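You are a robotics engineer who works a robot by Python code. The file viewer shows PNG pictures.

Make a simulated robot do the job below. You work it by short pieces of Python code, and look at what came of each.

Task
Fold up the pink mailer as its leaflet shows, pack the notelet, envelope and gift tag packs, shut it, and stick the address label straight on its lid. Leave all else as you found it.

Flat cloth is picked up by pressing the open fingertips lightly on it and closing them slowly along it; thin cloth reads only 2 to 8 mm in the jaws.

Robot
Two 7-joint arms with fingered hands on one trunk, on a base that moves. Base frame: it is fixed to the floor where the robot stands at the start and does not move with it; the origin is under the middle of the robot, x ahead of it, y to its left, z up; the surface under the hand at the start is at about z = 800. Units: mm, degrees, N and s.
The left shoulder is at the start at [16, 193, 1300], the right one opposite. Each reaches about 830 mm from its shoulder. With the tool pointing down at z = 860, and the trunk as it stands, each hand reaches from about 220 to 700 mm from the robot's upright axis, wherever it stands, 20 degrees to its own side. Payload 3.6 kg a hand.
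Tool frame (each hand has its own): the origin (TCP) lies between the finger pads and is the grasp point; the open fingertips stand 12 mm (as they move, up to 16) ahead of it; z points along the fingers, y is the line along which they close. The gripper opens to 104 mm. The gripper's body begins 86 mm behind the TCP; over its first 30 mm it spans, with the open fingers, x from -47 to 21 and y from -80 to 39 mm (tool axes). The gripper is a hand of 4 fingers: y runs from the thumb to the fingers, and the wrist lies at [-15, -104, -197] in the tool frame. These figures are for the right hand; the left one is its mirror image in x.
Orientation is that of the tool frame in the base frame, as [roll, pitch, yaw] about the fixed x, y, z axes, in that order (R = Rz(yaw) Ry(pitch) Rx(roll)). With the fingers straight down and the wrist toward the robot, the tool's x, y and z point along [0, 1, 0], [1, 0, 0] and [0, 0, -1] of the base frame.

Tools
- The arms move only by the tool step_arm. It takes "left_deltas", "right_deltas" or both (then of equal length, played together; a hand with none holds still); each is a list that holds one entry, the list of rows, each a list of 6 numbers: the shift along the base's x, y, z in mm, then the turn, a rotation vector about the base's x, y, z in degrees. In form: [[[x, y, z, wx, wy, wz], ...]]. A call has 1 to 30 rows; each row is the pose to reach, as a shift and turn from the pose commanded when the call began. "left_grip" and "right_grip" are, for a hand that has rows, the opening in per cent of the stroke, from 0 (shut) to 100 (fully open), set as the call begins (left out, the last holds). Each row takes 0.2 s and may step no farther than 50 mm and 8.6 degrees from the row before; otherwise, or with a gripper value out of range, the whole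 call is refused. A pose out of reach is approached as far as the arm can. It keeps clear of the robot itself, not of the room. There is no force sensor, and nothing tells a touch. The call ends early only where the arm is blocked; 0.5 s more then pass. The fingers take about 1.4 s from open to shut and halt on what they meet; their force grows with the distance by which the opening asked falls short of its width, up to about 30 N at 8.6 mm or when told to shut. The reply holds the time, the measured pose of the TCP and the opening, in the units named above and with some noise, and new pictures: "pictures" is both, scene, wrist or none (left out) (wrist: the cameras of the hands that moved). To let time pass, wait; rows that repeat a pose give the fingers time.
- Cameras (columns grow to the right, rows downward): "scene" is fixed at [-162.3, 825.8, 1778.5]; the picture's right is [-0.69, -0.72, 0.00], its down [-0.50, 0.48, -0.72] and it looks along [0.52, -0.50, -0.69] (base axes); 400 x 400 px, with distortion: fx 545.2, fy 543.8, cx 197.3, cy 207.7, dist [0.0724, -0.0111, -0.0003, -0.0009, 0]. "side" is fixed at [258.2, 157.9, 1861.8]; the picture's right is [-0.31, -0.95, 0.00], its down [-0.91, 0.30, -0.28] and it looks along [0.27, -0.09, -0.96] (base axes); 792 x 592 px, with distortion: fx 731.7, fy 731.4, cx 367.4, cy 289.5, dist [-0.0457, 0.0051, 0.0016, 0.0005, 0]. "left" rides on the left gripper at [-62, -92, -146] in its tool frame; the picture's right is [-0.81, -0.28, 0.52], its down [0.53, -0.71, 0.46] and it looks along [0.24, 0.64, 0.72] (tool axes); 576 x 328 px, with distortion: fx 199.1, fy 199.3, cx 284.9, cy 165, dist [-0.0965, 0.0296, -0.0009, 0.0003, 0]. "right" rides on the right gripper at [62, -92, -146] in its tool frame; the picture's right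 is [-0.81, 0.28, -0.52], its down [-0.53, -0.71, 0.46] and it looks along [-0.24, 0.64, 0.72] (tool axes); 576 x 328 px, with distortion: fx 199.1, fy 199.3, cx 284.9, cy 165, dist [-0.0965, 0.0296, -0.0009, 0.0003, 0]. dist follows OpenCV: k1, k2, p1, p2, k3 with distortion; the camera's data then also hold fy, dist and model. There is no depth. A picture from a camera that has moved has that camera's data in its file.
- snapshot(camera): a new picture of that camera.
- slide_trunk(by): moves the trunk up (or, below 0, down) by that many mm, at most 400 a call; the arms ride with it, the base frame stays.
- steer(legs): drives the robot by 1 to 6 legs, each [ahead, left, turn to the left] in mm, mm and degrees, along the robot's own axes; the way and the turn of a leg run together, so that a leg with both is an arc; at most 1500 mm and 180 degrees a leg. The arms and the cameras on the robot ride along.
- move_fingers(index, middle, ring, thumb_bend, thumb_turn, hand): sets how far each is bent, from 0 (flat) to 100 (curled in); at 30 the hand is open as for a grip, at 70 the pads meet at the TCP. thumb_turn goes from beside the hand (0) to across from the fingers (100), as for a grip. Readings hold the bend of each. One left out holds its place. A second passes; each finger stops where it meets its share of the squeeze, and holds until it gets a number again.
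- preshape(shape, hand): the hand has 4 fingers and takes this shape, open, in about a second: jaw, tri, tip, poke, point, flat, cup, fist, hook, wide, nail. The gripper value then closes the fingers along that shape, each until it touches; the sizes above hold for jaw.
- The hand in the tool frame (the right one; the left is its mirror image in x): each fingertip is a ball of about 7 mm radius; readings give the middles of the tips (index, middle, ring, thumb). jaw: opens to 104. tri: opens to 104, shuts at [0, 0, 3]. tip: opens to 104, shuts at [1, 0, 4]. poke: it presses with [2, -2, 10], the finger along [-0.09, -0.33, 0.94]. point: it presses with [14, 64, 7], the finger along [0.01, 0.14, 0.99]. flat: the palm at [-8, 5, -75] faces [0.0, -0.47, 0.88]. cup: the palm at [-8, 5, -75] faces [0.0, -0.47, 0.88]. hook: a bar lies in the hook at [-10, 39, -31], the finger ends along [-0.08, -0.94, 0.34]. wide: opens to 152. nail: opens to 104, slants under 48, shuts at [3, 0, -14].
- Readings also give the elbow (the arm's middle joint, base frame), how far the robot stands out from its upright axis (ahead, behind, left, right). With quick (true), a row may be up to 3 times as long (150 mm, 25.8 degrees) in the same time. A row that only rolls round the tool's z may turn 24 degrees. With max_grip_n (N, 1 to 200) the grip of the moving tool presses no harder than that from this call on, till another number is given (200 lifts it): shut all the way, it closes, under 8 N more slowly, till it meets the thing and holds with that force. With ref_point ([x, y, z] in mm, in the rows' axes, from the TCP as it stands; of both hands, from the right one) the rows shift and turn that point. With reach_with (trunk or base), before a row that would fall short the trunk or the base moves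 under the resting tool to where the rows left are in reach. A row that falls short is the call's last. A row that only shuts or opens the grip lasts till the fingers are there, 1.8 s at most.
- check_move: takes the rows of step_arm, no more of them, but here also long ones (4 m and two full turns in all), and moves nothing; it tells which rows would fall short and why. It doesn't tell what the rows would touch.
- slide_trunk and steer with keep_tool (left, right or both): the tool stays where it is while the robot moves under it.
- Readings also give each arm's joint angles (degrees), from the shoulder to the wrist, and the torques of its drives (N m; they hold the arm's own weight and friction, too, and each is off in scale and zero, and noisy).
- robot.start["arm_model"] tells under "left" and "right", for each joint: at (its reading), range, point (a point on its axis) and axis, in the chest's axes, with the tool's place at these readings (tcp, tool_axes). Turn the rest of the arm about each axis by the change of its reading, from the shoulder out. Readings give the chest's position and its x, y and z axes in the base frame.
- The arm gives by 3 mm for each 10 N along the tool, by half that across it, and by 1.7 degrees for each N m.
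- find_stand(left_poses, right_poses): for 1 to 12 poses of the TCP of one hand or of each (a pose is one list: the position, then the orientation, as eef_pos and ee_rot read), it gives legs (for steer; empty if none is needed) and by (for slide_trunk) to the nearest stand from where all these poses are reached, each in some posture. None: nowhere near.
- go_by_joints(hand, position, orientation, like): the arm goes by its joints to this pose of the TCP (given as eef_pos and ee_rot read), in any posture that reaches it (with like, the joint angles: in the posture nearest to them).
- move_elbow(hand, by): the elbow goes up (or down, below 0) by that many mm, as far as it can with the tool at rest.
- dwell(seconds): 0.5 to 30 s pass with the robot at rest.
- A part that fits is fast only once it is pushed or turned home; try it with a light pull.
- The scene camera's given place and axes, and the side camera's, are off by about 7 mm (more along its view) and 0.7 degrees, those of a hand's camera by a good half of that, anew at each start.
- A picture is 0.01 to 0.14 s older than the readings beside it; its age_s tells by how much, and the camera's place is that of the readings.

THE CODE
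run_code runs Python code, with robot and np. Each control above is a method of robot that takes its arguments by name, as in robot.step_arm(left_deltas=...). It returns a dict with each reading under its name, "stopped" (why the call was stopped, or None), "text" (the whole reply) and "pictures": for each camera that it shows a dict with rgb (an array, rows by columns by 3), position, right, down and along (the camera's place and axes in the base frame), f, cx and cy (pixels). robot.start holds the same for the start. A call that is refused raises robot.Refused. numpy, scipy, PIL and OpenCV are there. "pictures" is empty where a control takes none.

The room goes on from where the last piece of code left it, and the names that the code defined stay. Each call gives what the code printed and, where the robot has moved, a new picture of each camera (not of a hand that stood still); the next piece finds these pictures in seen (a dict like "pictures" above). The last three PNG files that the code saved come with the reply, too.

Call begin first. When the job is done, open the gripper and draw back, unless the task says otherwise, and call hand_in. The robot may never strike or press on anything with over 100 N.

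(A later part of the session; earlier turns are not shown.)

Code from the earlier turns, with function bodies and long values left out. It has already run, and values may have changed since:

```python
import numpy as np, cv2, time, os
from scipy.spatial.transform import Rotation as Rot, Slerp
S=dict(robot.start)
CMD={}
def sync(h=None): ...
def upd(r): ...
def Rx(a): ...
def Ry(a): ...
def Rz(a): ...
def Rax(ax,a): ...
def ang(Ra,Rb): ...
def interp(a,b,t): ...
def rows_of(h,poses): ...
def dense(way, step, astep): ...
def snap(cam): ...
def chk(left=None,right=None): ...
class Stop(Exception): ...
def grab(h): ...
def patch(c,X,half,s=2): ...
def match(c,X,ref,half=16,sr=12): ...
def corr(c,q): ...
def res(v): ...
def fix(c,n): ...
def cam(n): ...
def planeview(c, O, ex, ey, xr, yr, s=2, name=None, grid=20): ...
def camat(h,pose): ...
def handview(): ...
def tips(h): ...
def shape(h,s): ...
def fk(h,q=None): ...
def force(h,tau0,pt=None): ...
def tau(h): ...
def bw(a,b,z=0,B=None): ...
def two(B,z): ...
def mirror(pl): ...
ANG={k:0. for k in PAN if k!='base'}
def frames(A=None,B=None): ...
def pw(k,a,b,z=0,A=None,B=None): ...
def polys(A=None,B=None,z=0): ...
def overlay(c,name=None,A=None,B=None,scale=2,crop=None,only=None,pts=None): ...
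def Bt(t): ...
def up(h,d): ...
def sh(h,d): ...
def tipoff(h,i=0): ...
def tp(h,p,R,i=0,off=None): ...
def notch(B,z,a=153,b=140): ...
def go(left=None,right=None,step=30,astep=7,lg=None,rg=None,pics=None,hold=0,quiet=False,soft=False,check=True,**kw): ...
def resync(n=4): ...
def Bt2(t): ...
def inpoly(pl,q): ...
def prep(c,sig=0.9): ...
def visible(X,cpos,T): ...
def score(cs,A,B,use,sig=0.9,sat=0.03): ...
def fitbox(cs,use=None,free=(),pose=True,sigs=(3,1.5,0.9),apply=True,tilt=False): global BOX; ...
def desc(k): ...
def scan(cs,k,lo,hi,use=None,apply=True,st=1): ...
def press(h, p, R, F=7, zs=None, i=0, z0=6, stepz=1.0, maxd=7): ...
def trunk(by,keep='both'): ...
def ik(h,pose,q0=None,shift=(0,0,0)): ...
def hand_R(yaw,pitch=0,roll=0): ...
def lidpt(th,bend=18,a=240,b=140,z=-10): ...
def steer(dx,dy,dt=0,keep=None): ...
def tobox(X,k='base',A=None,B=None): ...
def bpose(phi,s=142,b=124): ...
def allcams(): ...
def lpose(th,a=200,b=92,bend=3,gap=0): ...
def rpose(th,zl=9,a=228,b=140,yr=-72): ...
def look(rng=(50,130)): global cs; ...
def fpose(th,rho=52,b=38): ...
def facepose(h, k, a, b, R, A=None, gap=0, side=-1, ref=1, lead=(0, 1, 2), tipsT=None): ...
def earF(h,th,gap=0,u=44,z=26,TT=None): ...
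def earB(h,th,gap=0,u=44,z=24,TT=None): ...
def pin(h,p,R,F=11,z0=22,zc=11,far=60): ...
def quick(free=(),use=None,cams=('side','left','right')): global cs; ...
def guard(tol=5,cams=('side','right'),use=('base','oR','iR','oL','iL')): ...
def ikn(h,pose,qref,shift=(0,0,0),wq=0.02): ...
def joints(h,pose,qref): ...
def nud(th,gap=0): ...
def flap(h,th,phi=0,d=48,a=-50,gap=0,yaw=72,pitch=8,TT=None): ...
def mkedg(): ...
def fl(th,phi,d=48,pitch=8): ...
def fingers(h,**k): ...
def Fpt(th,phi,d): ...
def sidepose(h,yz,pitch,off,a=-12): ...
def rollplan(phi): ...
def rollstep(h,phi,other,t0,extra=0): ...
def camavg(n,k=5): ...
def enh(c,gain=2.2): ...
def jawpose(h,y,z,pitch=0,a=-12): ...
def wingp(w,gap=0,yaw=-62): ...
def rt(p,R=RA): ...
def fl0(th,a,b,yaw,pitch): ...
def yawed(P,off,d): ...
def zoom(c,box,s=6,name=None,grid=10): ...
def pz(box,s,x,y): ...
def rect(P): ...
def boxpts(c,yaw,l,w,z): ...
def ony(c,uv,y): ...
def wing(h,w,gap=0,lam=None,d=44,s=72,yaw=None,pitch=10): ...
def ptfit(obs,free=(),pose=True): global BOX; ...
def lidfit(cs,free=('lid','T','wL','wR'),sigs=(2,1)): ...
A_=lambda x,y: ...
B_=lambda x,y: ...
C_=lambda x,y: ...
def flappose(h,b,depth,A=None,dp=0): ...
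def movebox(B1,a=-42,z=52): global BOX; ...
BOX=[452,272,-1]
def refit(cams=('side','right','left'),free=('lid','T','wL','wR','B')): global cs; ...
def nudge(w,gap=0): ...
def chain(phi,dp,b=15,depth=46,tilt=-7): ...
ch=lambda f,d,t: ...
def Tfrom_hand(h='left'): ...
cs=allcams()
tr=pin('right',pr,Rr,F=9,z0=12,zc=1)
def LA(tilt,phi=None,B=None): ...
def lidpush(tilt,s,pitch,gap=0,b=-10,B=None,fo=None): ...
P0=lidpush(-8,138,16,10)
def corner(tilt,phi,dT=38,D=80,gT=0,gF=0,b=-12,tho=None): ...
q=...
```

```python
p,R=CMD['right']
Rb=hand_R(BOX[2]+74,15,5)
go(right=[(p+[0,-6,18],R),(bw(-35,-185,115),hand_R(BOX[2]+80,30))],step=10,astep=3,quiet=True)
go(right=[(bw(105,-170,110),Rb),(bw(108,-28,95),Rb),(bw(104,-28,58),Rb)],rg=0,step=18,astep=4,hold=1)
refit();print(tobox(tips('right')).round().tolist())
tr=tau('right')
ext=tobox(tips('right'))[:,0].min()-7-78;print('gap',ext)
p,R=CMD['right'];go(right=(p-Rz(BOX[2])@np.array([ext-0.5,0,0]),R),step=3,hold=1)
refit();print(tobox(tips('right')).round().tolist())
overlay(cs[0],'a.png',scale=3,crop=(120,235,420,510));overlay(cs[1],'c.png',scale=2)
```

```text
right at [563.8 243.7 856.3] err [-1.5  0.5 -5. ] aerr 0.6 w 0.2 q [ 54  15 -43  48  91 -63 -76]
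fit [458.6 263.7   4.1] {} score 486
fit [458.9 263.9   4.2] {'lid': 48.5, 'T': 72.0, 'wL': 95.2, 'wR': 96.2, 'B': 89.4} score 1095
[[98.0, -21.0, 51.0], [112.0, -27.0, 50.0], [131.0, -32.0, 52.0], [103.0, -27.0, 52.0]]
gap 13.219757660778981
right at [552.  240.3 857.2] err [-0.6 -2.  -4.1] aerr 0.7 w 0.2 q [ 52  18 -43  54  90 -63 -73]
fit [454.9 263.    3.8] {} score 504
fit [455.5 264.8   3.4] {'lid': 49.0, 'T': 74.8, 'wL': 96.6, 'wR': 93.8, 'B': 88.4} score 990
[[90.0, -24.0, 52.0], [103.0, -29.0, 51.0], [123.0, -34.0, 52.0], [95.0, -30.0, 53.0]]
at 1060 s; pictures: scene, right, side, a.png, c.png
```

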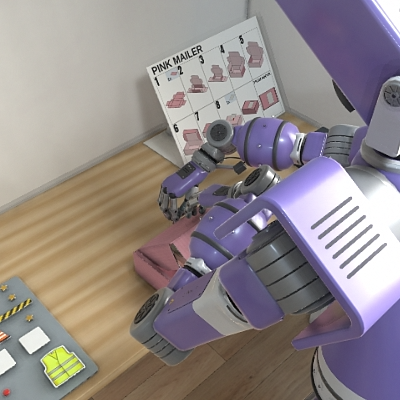

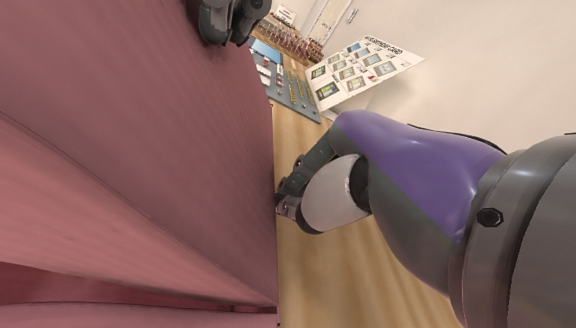

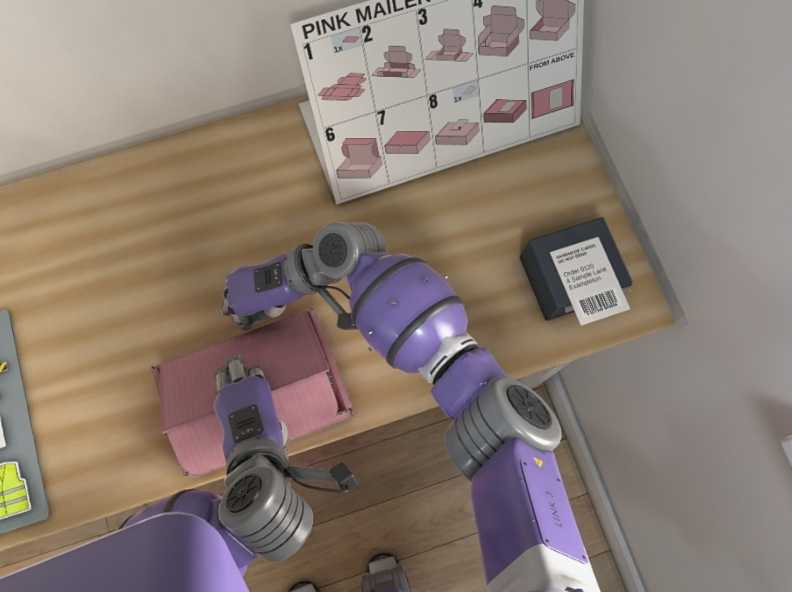

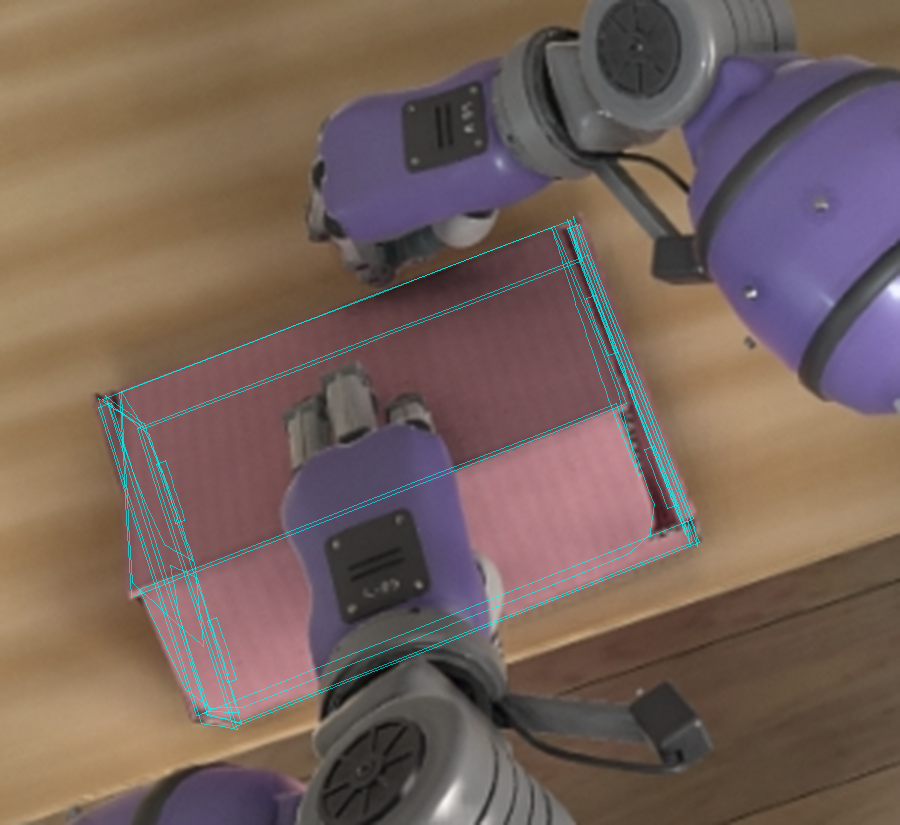

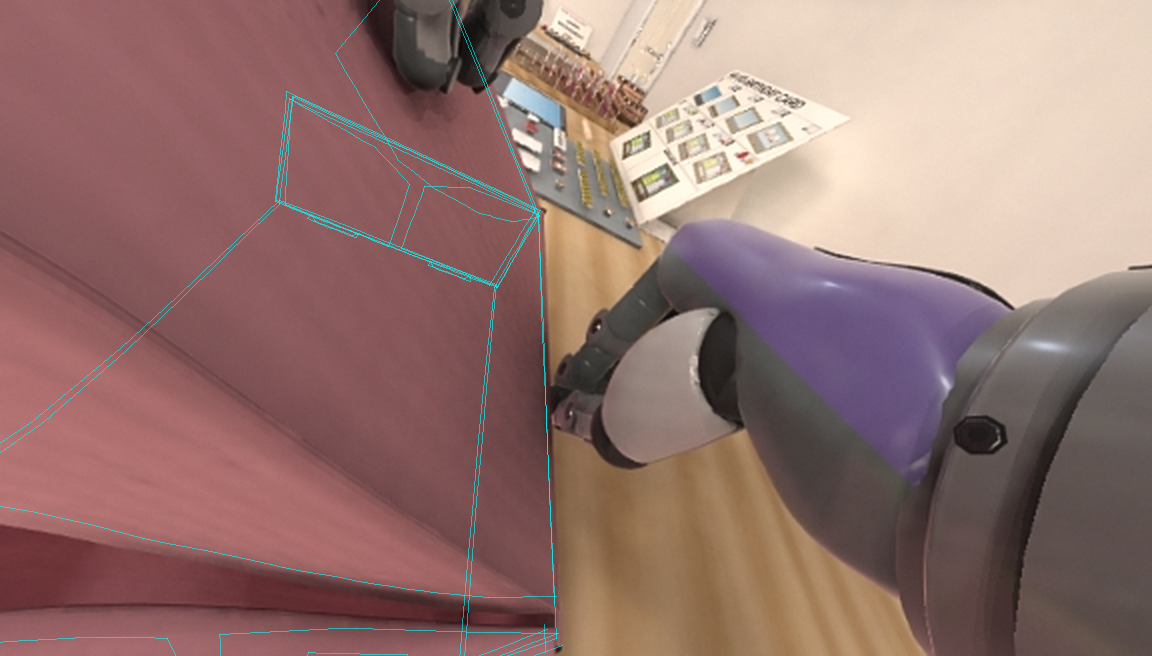

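```python
CC=('side','left','scene')
ANG.update(B=89.5,lid=48.5,T=72);BOX=[457.5,264,4.0];refit(CC)
tilt=ANG['B']-90+ANG['lid']
p0,R0=CMD['left'];P1,s1,pit1=corner(tilt+1,ANG['T'],D=71,gT=4);print(p0.round(),P1[0].round(),s1,pit1)
from scipy.spatial.transform import Slerp
sl=Slerp([0,1],Rot.from_matrix([R0,P1[1]]))
for t in (.25,.5,.75,1):
    go(left=(p0+(P1[0]-p0)*t,sl(t).as_matrix()),lg=92+(54-92)*t,step=5,astep=3,hold=1,quiet=t<1)
refit(CC);print(S['left_fingertips'],'thumb',tobox(tips('left'),'T')[3].round(1),'fingers',tobox(tips('left'),'lid')[:3].round().tolist())
overlay(cs[0],'a.png',scale=3,crop=(120,235,420,510));overlay(cs[1],'b.png',scale=2)
```

```text
fit [454.8 264.    3.2] {} score 542
fit [454.6 264.9   3.4] {'lid': 48.5, 'T': 74.7, 'wL': 98.8, 'wR': 89.8, 'B': 88.8} score 1131
[407. 248. 953.] [418. 251. 962.] 115.0 -5.531857980948104
left at [419.4 250.2 961.5] err [ 0.9 -0.5 -0.7] aerr 0.6 w 53.8 q [  45   14  -61  117    9 -108   67]
fit [458.2 264.3   3.1] {} score 450
fit [458.6 264.6   3. ] {'lid': 48.0, 'T': 72.2, 'wL': 103.0, 'wR': 89.5, 'B': 90.0} score 980
[[-6.2, 37.3, 4.8], [10.3, 38.1, 2.0], [28.1, 45.4, 1.0], [0.1, -24.0, 1.8]] thumb [327.3 -12.2  -6.6] fingers [[260.0, -19.0, -8.0], [261.0, -2.0, -10.0], [256.0, 16.0, -16.0]]
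at 1071 s; pictures: scene, left, side, a.png, b.png
```

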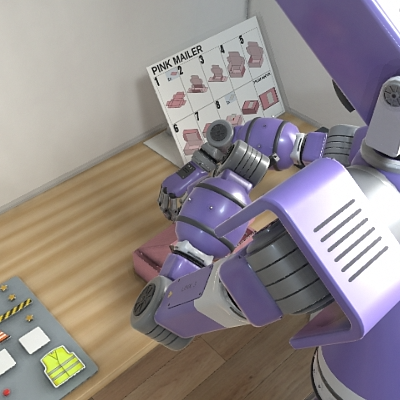

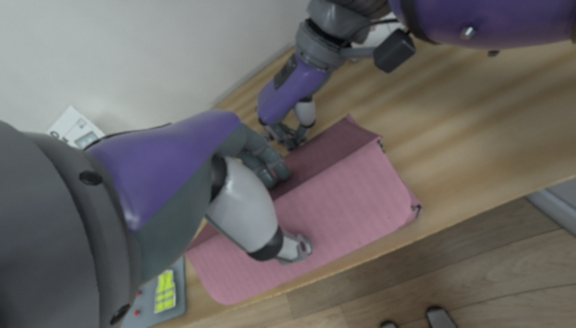

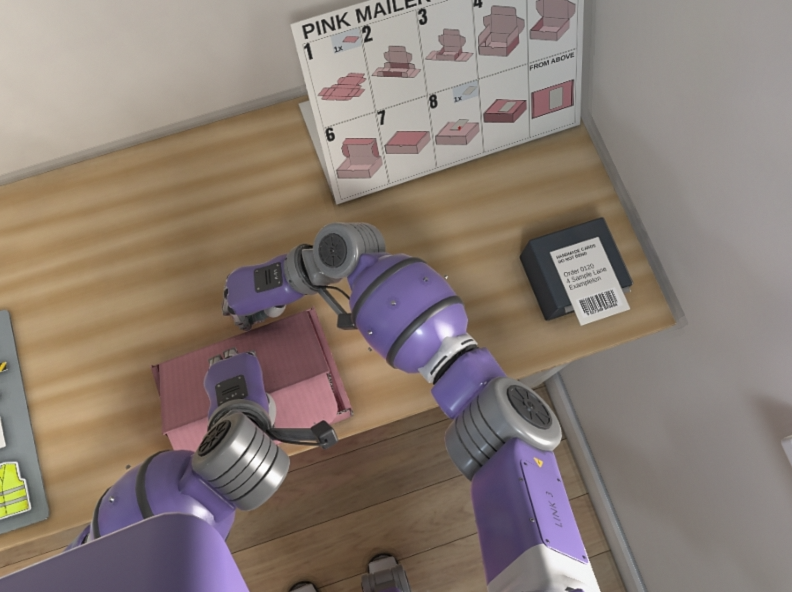

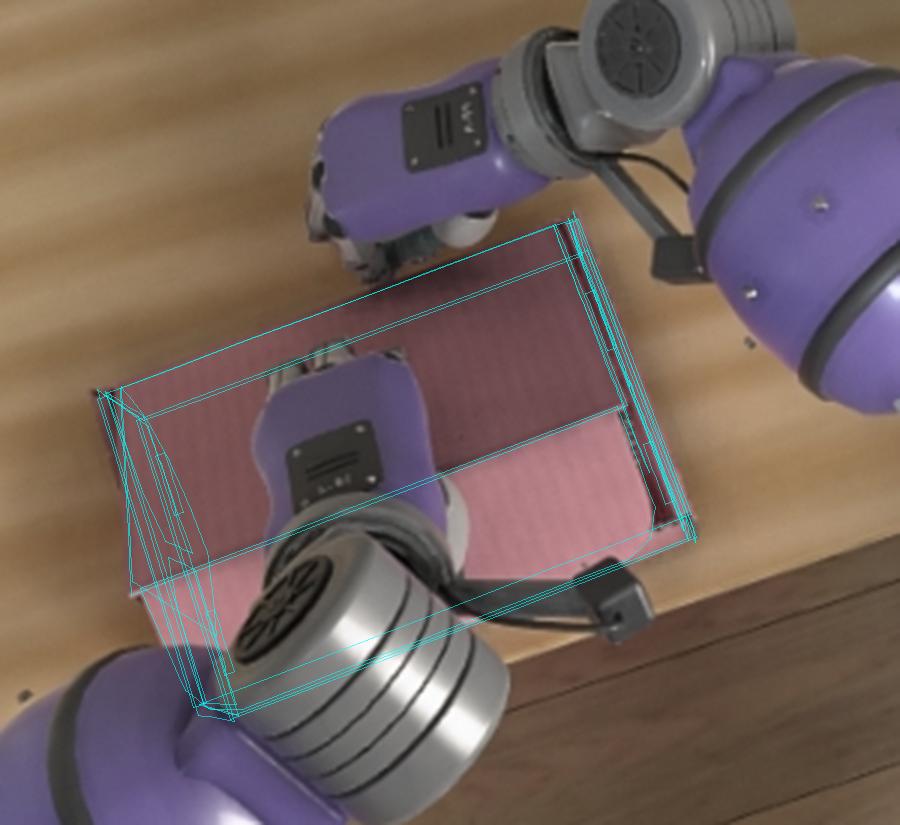

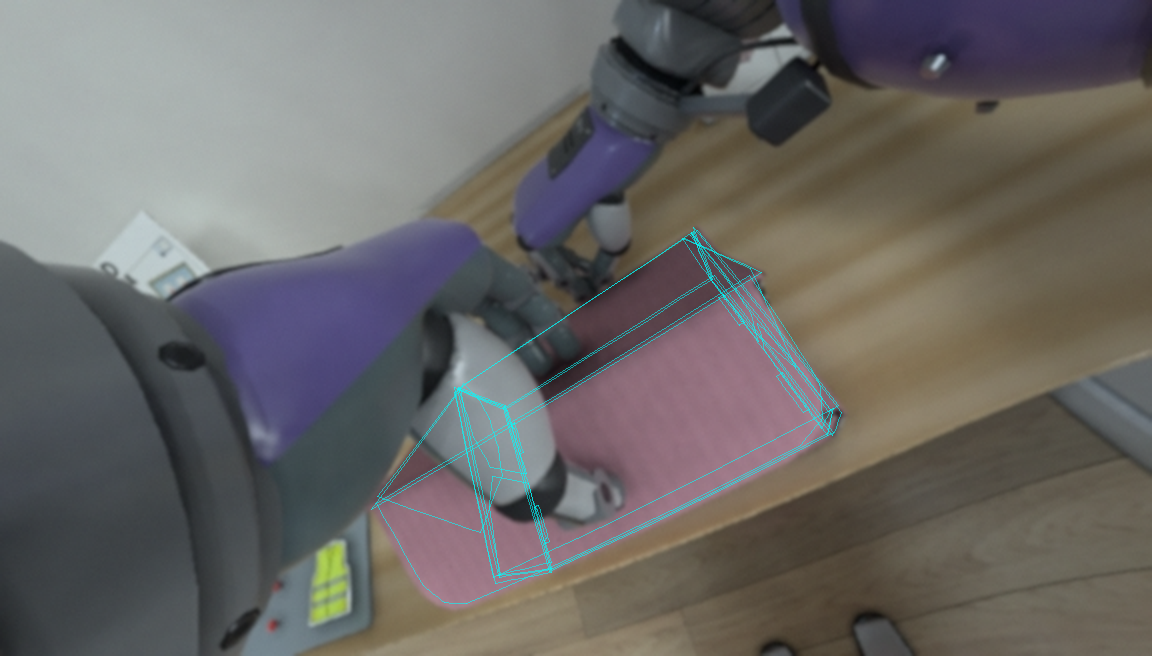

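```python
ANG.update(wL=93.5,wR=95,B=89.5,lid=48.5,T=72.5);BOX=[457.5,264.4,3.3]
def tipinfo():
    T=frames();R,t=T['T'];x=tobox(t+R@np.array([362,0,-1.4]));return 'tip a %.1f z %.1f (wall inner a -75, top 70.5)'%(x[0],x[2])
W=[corner(49,76,D=69)[0],corner(51,84,D=69)[0],corner(53,92,D=69)[0],corner(55,99,D=69)[0]]
go(left=W,step=3,astep=2,hold=1)
ANG.update(LA(55,95));refit(CC,free=('lid','T','B'));print(tipinfo())
print(S['left_fingertips'],'thumb',tobox(tips('left'),'T')[3].round(1),'fingers',tobox(tips('left'),'lid')[:3].round().tolist())
overlay(cs[0],'a.png',scale=3,crop=(120,235,420,510));overlay(cs[1],'b.png',scale=3,crop=(150,80,470,328))
```

```text
left at [421.5 249.5 935.9] err [-0.2 -0.8 -0.6] aerr 0.5 w 55.5 q [  42   18  -71  119   -8 -100   73]
fit [462.5 265.1   2.4] {} score 619
fit [462.5 264.9   2.6] {'lid': 54.8, 'T': 95.3, 'B': 90.8} score 1177
tip a -80.0 z 97.1 (wall inner a -75, top 70.5)
[[-6.1, 34.9, 3.5], [11.1, 34.8, 3.8], [26.4, 35.4, -0.3], [0.0, -35.9, 4.0]] thumb [337.3 -13.7 -11.3] fingers [[251.0, -19.0, -9.0], [251.0, -2.0, -8.0], [254.0, 13.0, -12.0]]
at 1075 s; pictures: scene, left, side, a.png, b.png
```

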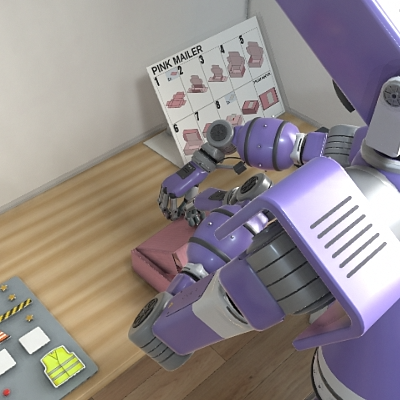

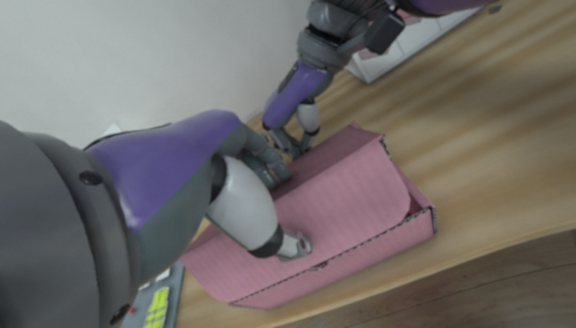

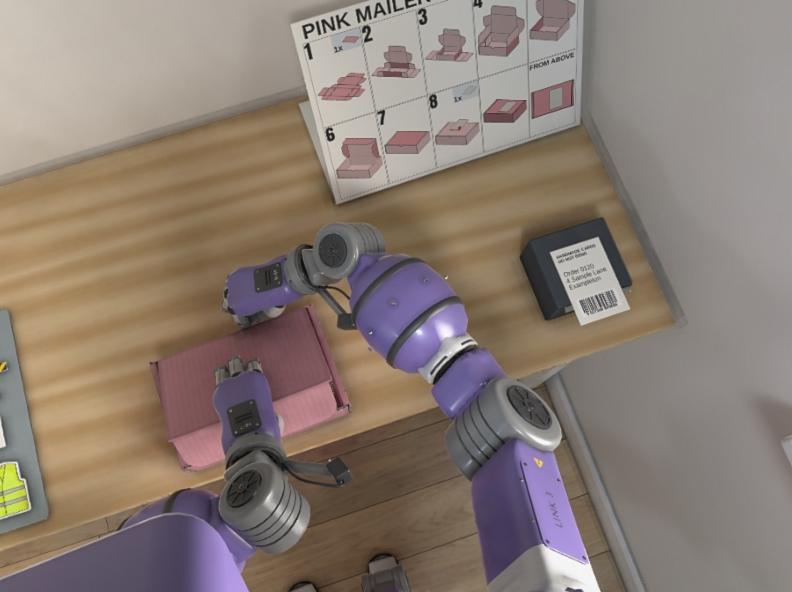

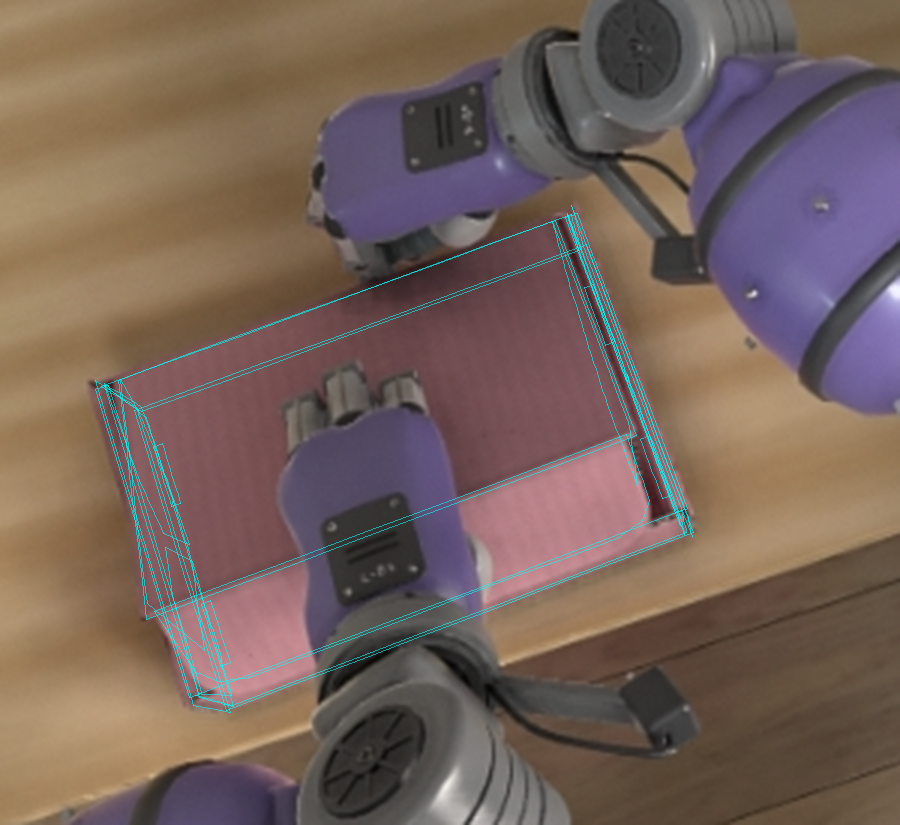

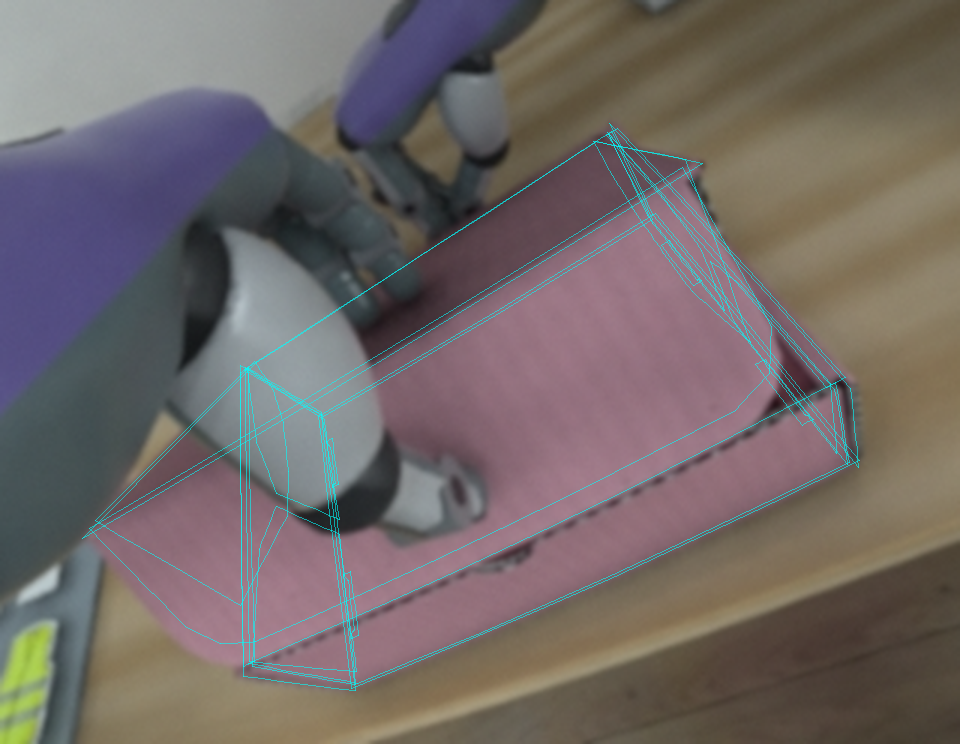

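```python
ANG['B']=90;ANG['lid']=55.5
W=[corner(55.5,100,D=69)[0],corner(56.5,107,D=69)[0],corner(57.5,113,D=69)[0]]
go(left=W,step=2.5,astep=2,hold=1)
ANG.update(LA(58,104));cs=[cam(n) for n in CC];fitbox(cs,use=['base','F','oR','rR','oL','rL','lid'],free=['lid'],pose=True,sigs=(2,1))
scan(cs,'T',90,116);print(tipinfo())
print(S['left_fingertips'],'thumb',tobox(tips('left'),'T')[3].round(1),'fingers',tobox(tips('left'),'lid')[:3].round().tolist())
overlay(cs[0],'a.png',scale=5,crop=(250,340,380,460),only=['T','F','lid']);overlay(cs[1],'b.png',scale=3,crop=(150,80,470,328),only=['T','F','lid'])
```

```text
left at [431.3 249.3 926.7] err [-0.3 -2.2  0.2] aerr 0.6 w 56.2 q [ 41  18 -72 117 -10 -96  74]
fit [463.3 265.2   2.4] {'lid': 57.9} score 886
scan T [(106.0, 144.3), (94.0, 112.2)]
tip a -68.7 z 86.5 (wall inner a -75, top 70.5)
[[-6.1, 34.9, 3.5], [11.1, 34.8, 3.8], [26.4, 35.4, -0.3], [0.0, -35.9, 4.0]] thumb [335.9 -14.6  -7.5] fingers [[240.0, -21.0, -10.0], [240.0, -3.0, -10.0], [242.0, 12.0, -13.0]]
at 1077 s; pictures: scene, left, side, a.png, b.png
```

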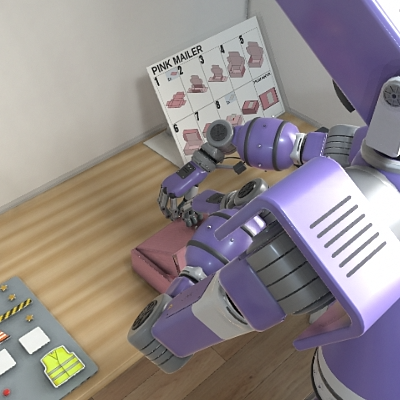

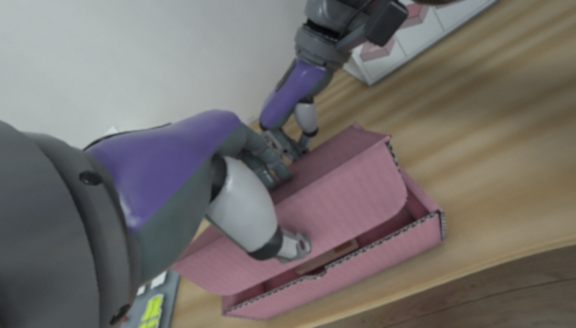

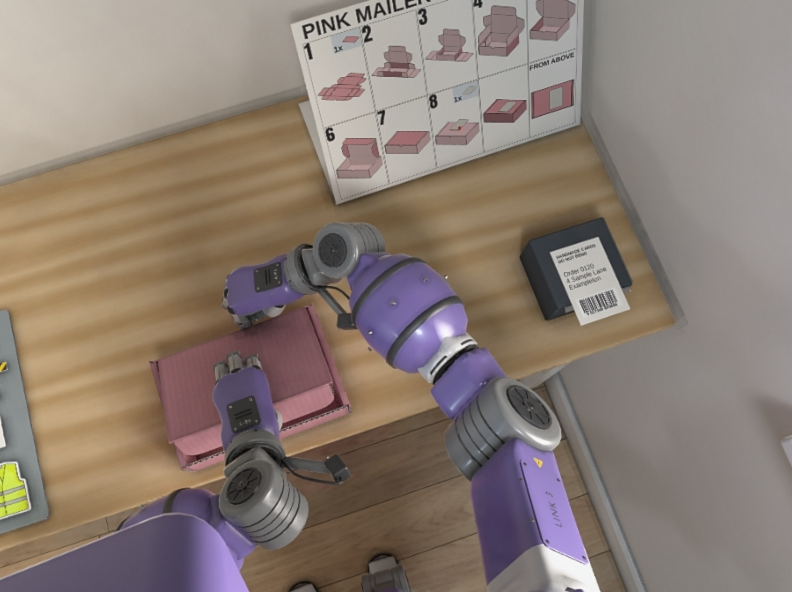

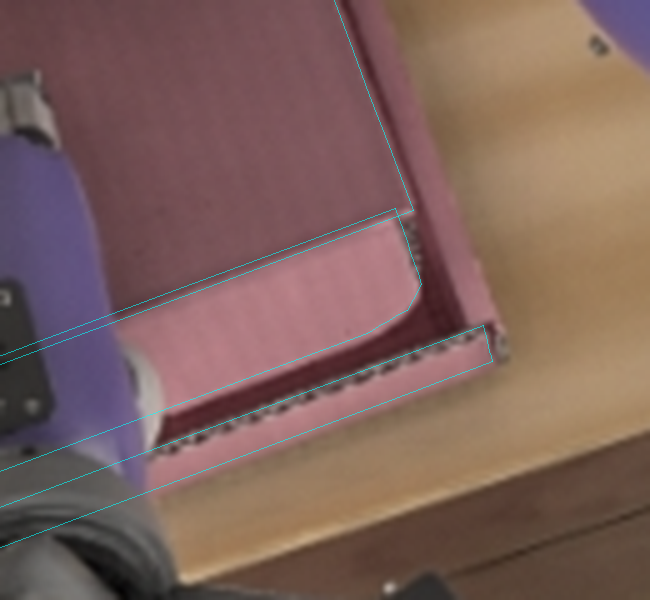

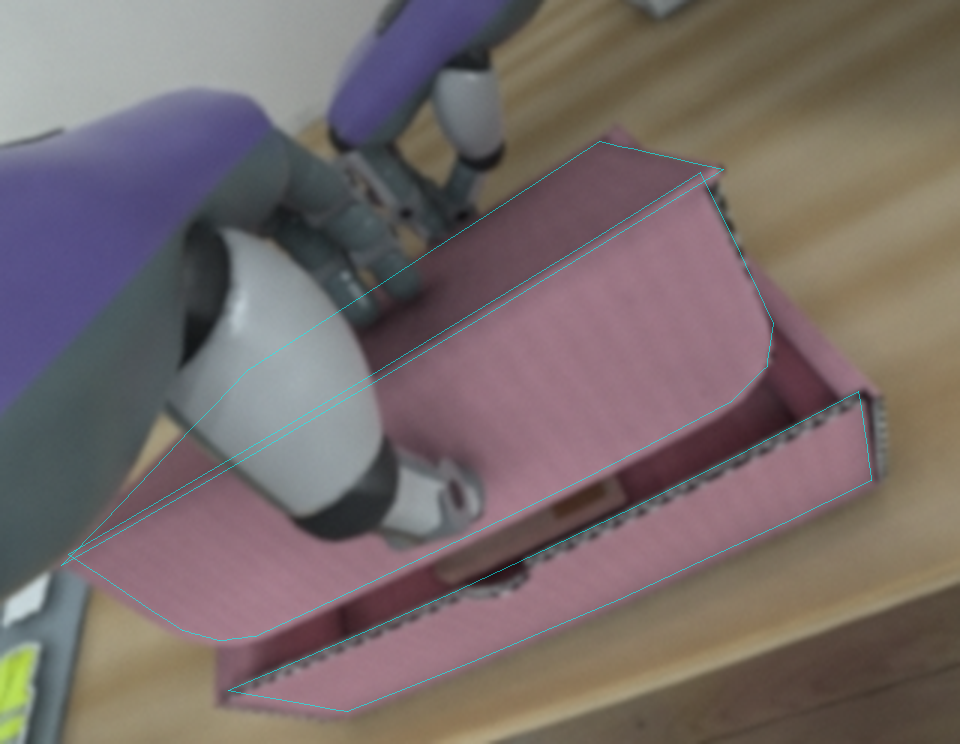

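```python
BOX=[463.0,265.0,2.5]
W=[corner(t,114,D=69)[0] for t in (60,62.5,65)]
go(left=W,step=2.5,astep=2,hold=1)
ANG.update(LA(65,106));cs=[cam(n) for n in CC];fitbox(cs,use=['base','F','oR','rR','oL','rL','lid'],free=['lid'],pose=True,sigs=(2,1))
print('thumb',tobox(tips('left'),'T')[3].round(1),tobox(tips('left'))[3].round(1),'fingers',tobox(tips('left'),'lid')[:3].round().tolist(),tipinfo())
overlay(cs[0],'a.png',scale=5,crop=(250,340,380,460),only=['T','F','lid']);overlay(cs[1],'b.png',scale=3,crop=(150,80,470,328),only=['T','F','lid'])
```

```text
left at [427.  250.7 911.5] err [ 0.3 -0.7 -0.2] aerr 0.7 w 56.4 q [ 39  20 -78 116 -21 -93  78]
fit [462.  265.3   2.3] {'lid': 64.6} score 936
thumb [337.8 -13.2  -4.3] [-68.6 -13.2  93.8] fingers [[237.0, -19.0, -10.0], [237.0, -2.0, -9.0], [239.0, 13.0, -13.0]] tip a -69.7 z 69.4 (wall inner a -75, top 70.5)
at 1080 s; pictures: scene, left, side, a.png, b.png
```

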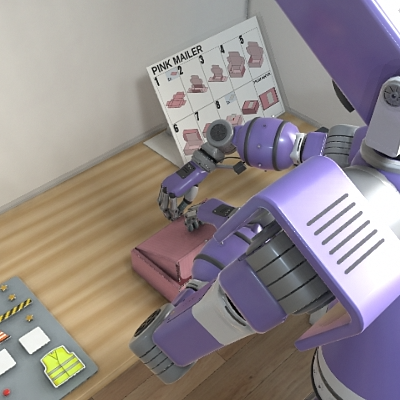

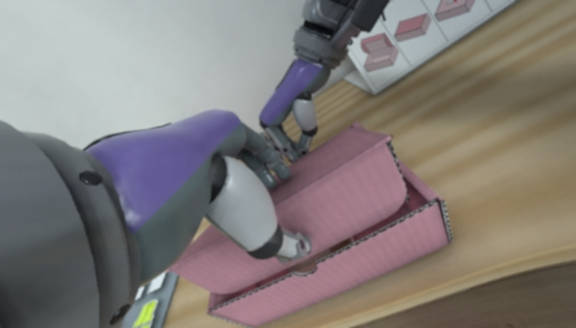

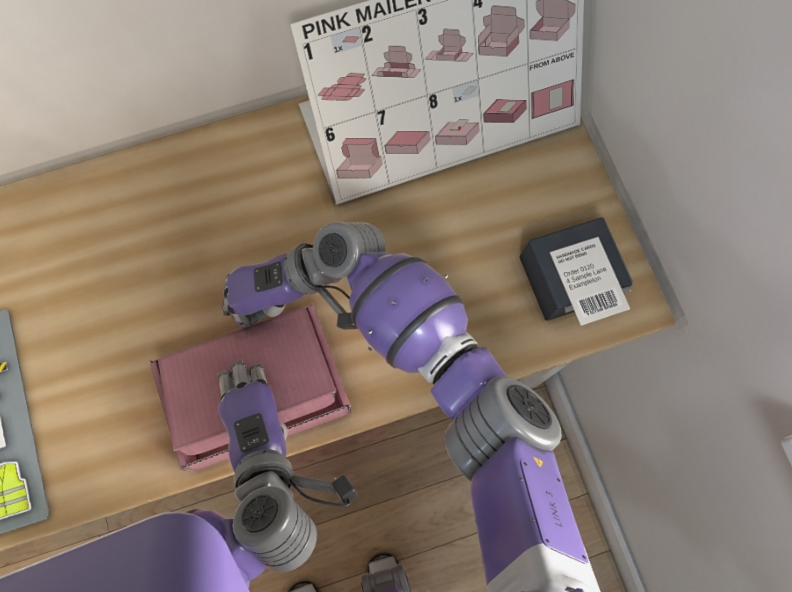

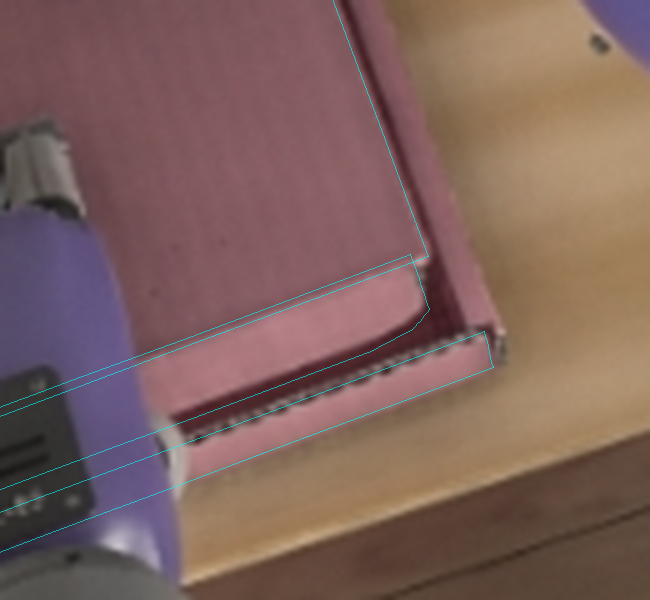

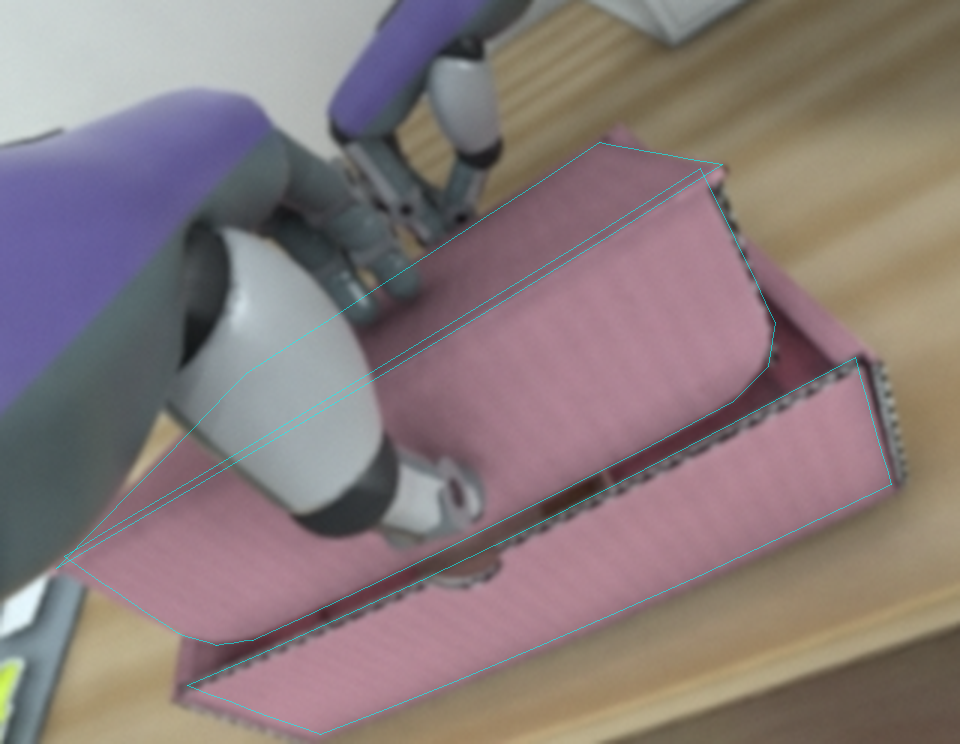

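```python
W=[corner(t,f,D=69)[0] for t,f in ((67.5,113),(70,111.5))]
go(left=W,step=2.5,astep=2,hold=1);print(tobox(tips('left')).round().tolist(),S['left_bend'])
fingers('left',thumb_bend=38);print(S['left_bend'],tobox(tips('left')).round().tolist())
ANG.update(LA(70,102));cs=[cam(n) for n in CC];fitbox(cs,use=['base','F','oR','rR','oL','rL','lid'],free=['lid'],pose=True,sigs=(2,1))
overlay(cs[0],'a.png',scale=5,crop=(250,340,380,460),only=['T','F','lid']);overlay(cs[1],'b.png',scale=3,crop=(150,80,470,328),only=['T','F','lid'])
```

```text
left at [421.8 250.7 901.6] err [ 1.  -1.  -0.6] aerr 0.4 w 56.3 q [ 37  20 -82 114 -30 -91  82]
[[-7.0, -19.0, 109.0], [-7.0, -2.0, 108.0], [-8.0, 13.0, 112.0], [-72.0, -13.0, 81.0]] [49.0, 49.0, 48.0, 48.0, 100.0]
[49.0, 48.0, 48.0, 37.0, 100.0] [[-7.0, -19.0, 108.0], [-7.0, -2.0, 108.0], [-8.0, 13.0, 112.0], [-85.0, -10.0, 76.0]]
fit [460.9 265.4   1.7] {'lid': 70.3} score 969
at 1082 s; pictures: scene, left, side, a.png, b.png
```

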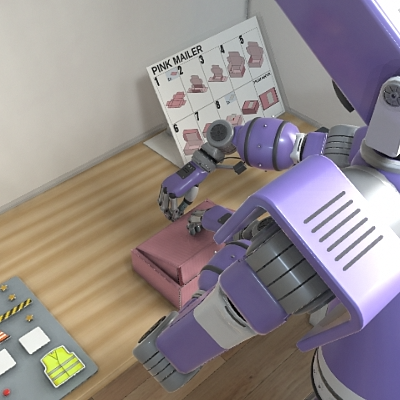

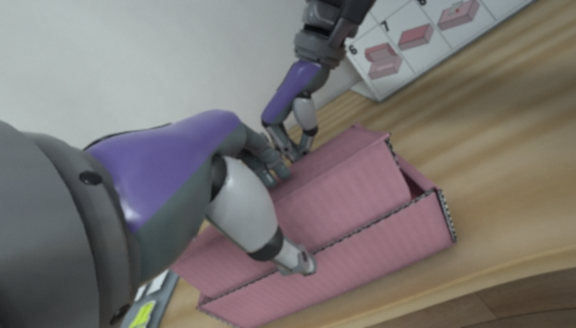

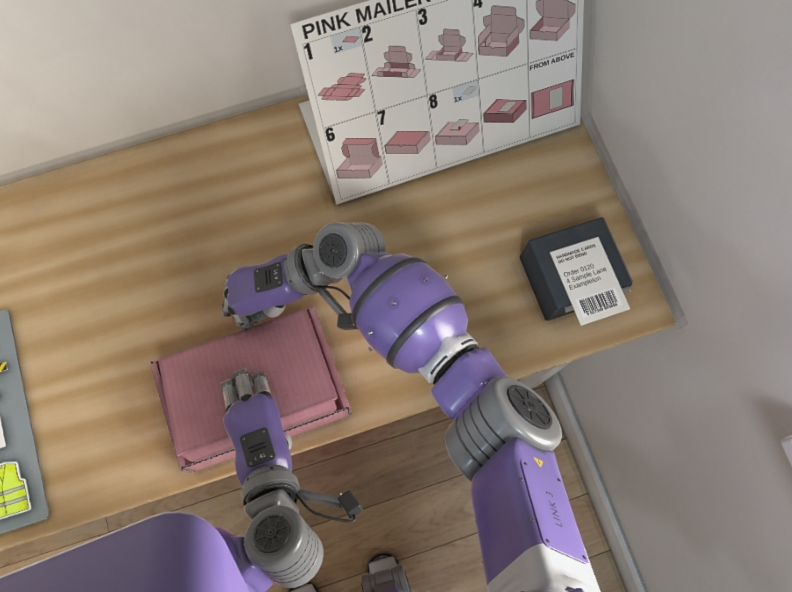

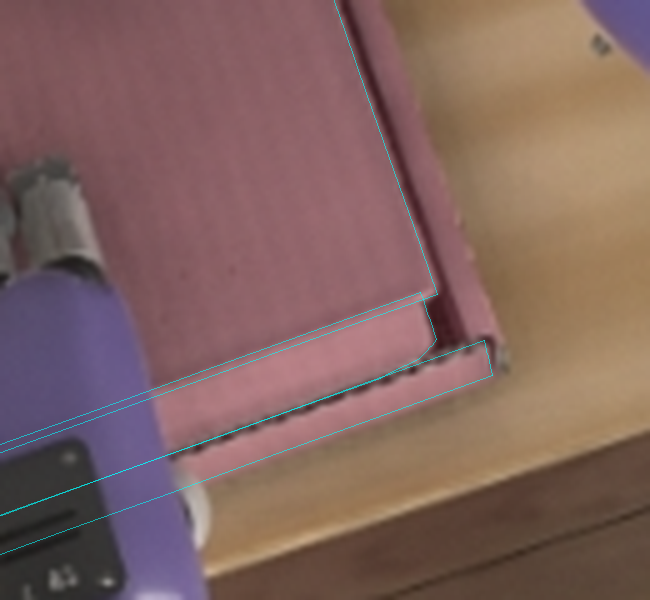

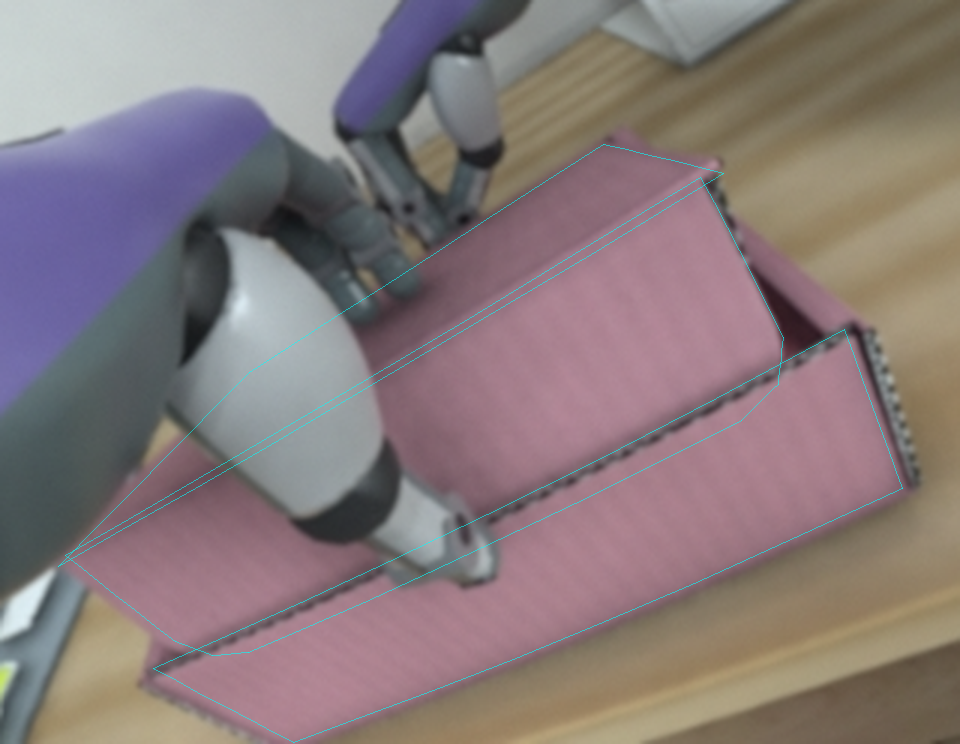

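```python
fo=np.array([2.5,35,3.6]);ANG['T']=90
lp=lambda t,s,pit,gap=0:lidpush(t,s,pit,gap=gap,b=-10,fo=fo)
go(left=[lp(72,95,22),lp(76,106,20),lp(81,116,18),lp(86,122,16)],step=3,astep=2,hold=1)
tl=tau('left');print(tobox(tips('left')).round().tolist())
for t in (88.5,90,91.2,92.4):
    go(left=lp(t,123,16),step=2,hold=1,quiet=True);f=force('left',tl);print(t,f.round(1),tobox(tips('left'))[:2].round(1).tolist())
    if f[2]>5: break
ANG.update(LA(90,90));cs=allcams()
overlay(cs[0],'a.png',scale=3,crop=(120,235,420,510),only=['F','lid','rL','rR']);overlay(cs[2],'b.png',scale=3,crop=(150,80,470,328),only=[])
```

```text
left at [383.2 249.7 883.2] err [ 1.1 -0.9 -0.2] aerr 0.4 w 69.0 q [ 34  21 -82 117 -26 -93  81]
[[-44.0, -20.0, 86.0], [-40.0, -2.0, 87.0], [-44.0, 13.0, 90.0], [-125.0, -13.0, 63.0]]
88.5 [-0.7 -0.1  0.1] [[-45.3, -19.4, 80.0], [-42.7, -2.1, 79.6]]
90 [ 0.4 -0.3 -2.2] [[-47.0, -20.2, 76.8], [-45.5, -3.0, 76.7]]
91.2 [-1.2  1.3  2.1] [[-45.4, -20.1, 74.7], [-43.9, -2.9, 74.6]]
92.4 [-2.   2.3  5.9] [[-45.2, -20.9, 74.0], [-43.6, -4.1, 74.6]]
at 1089 s; pictures: scene, left, side, a.png, b.png
```

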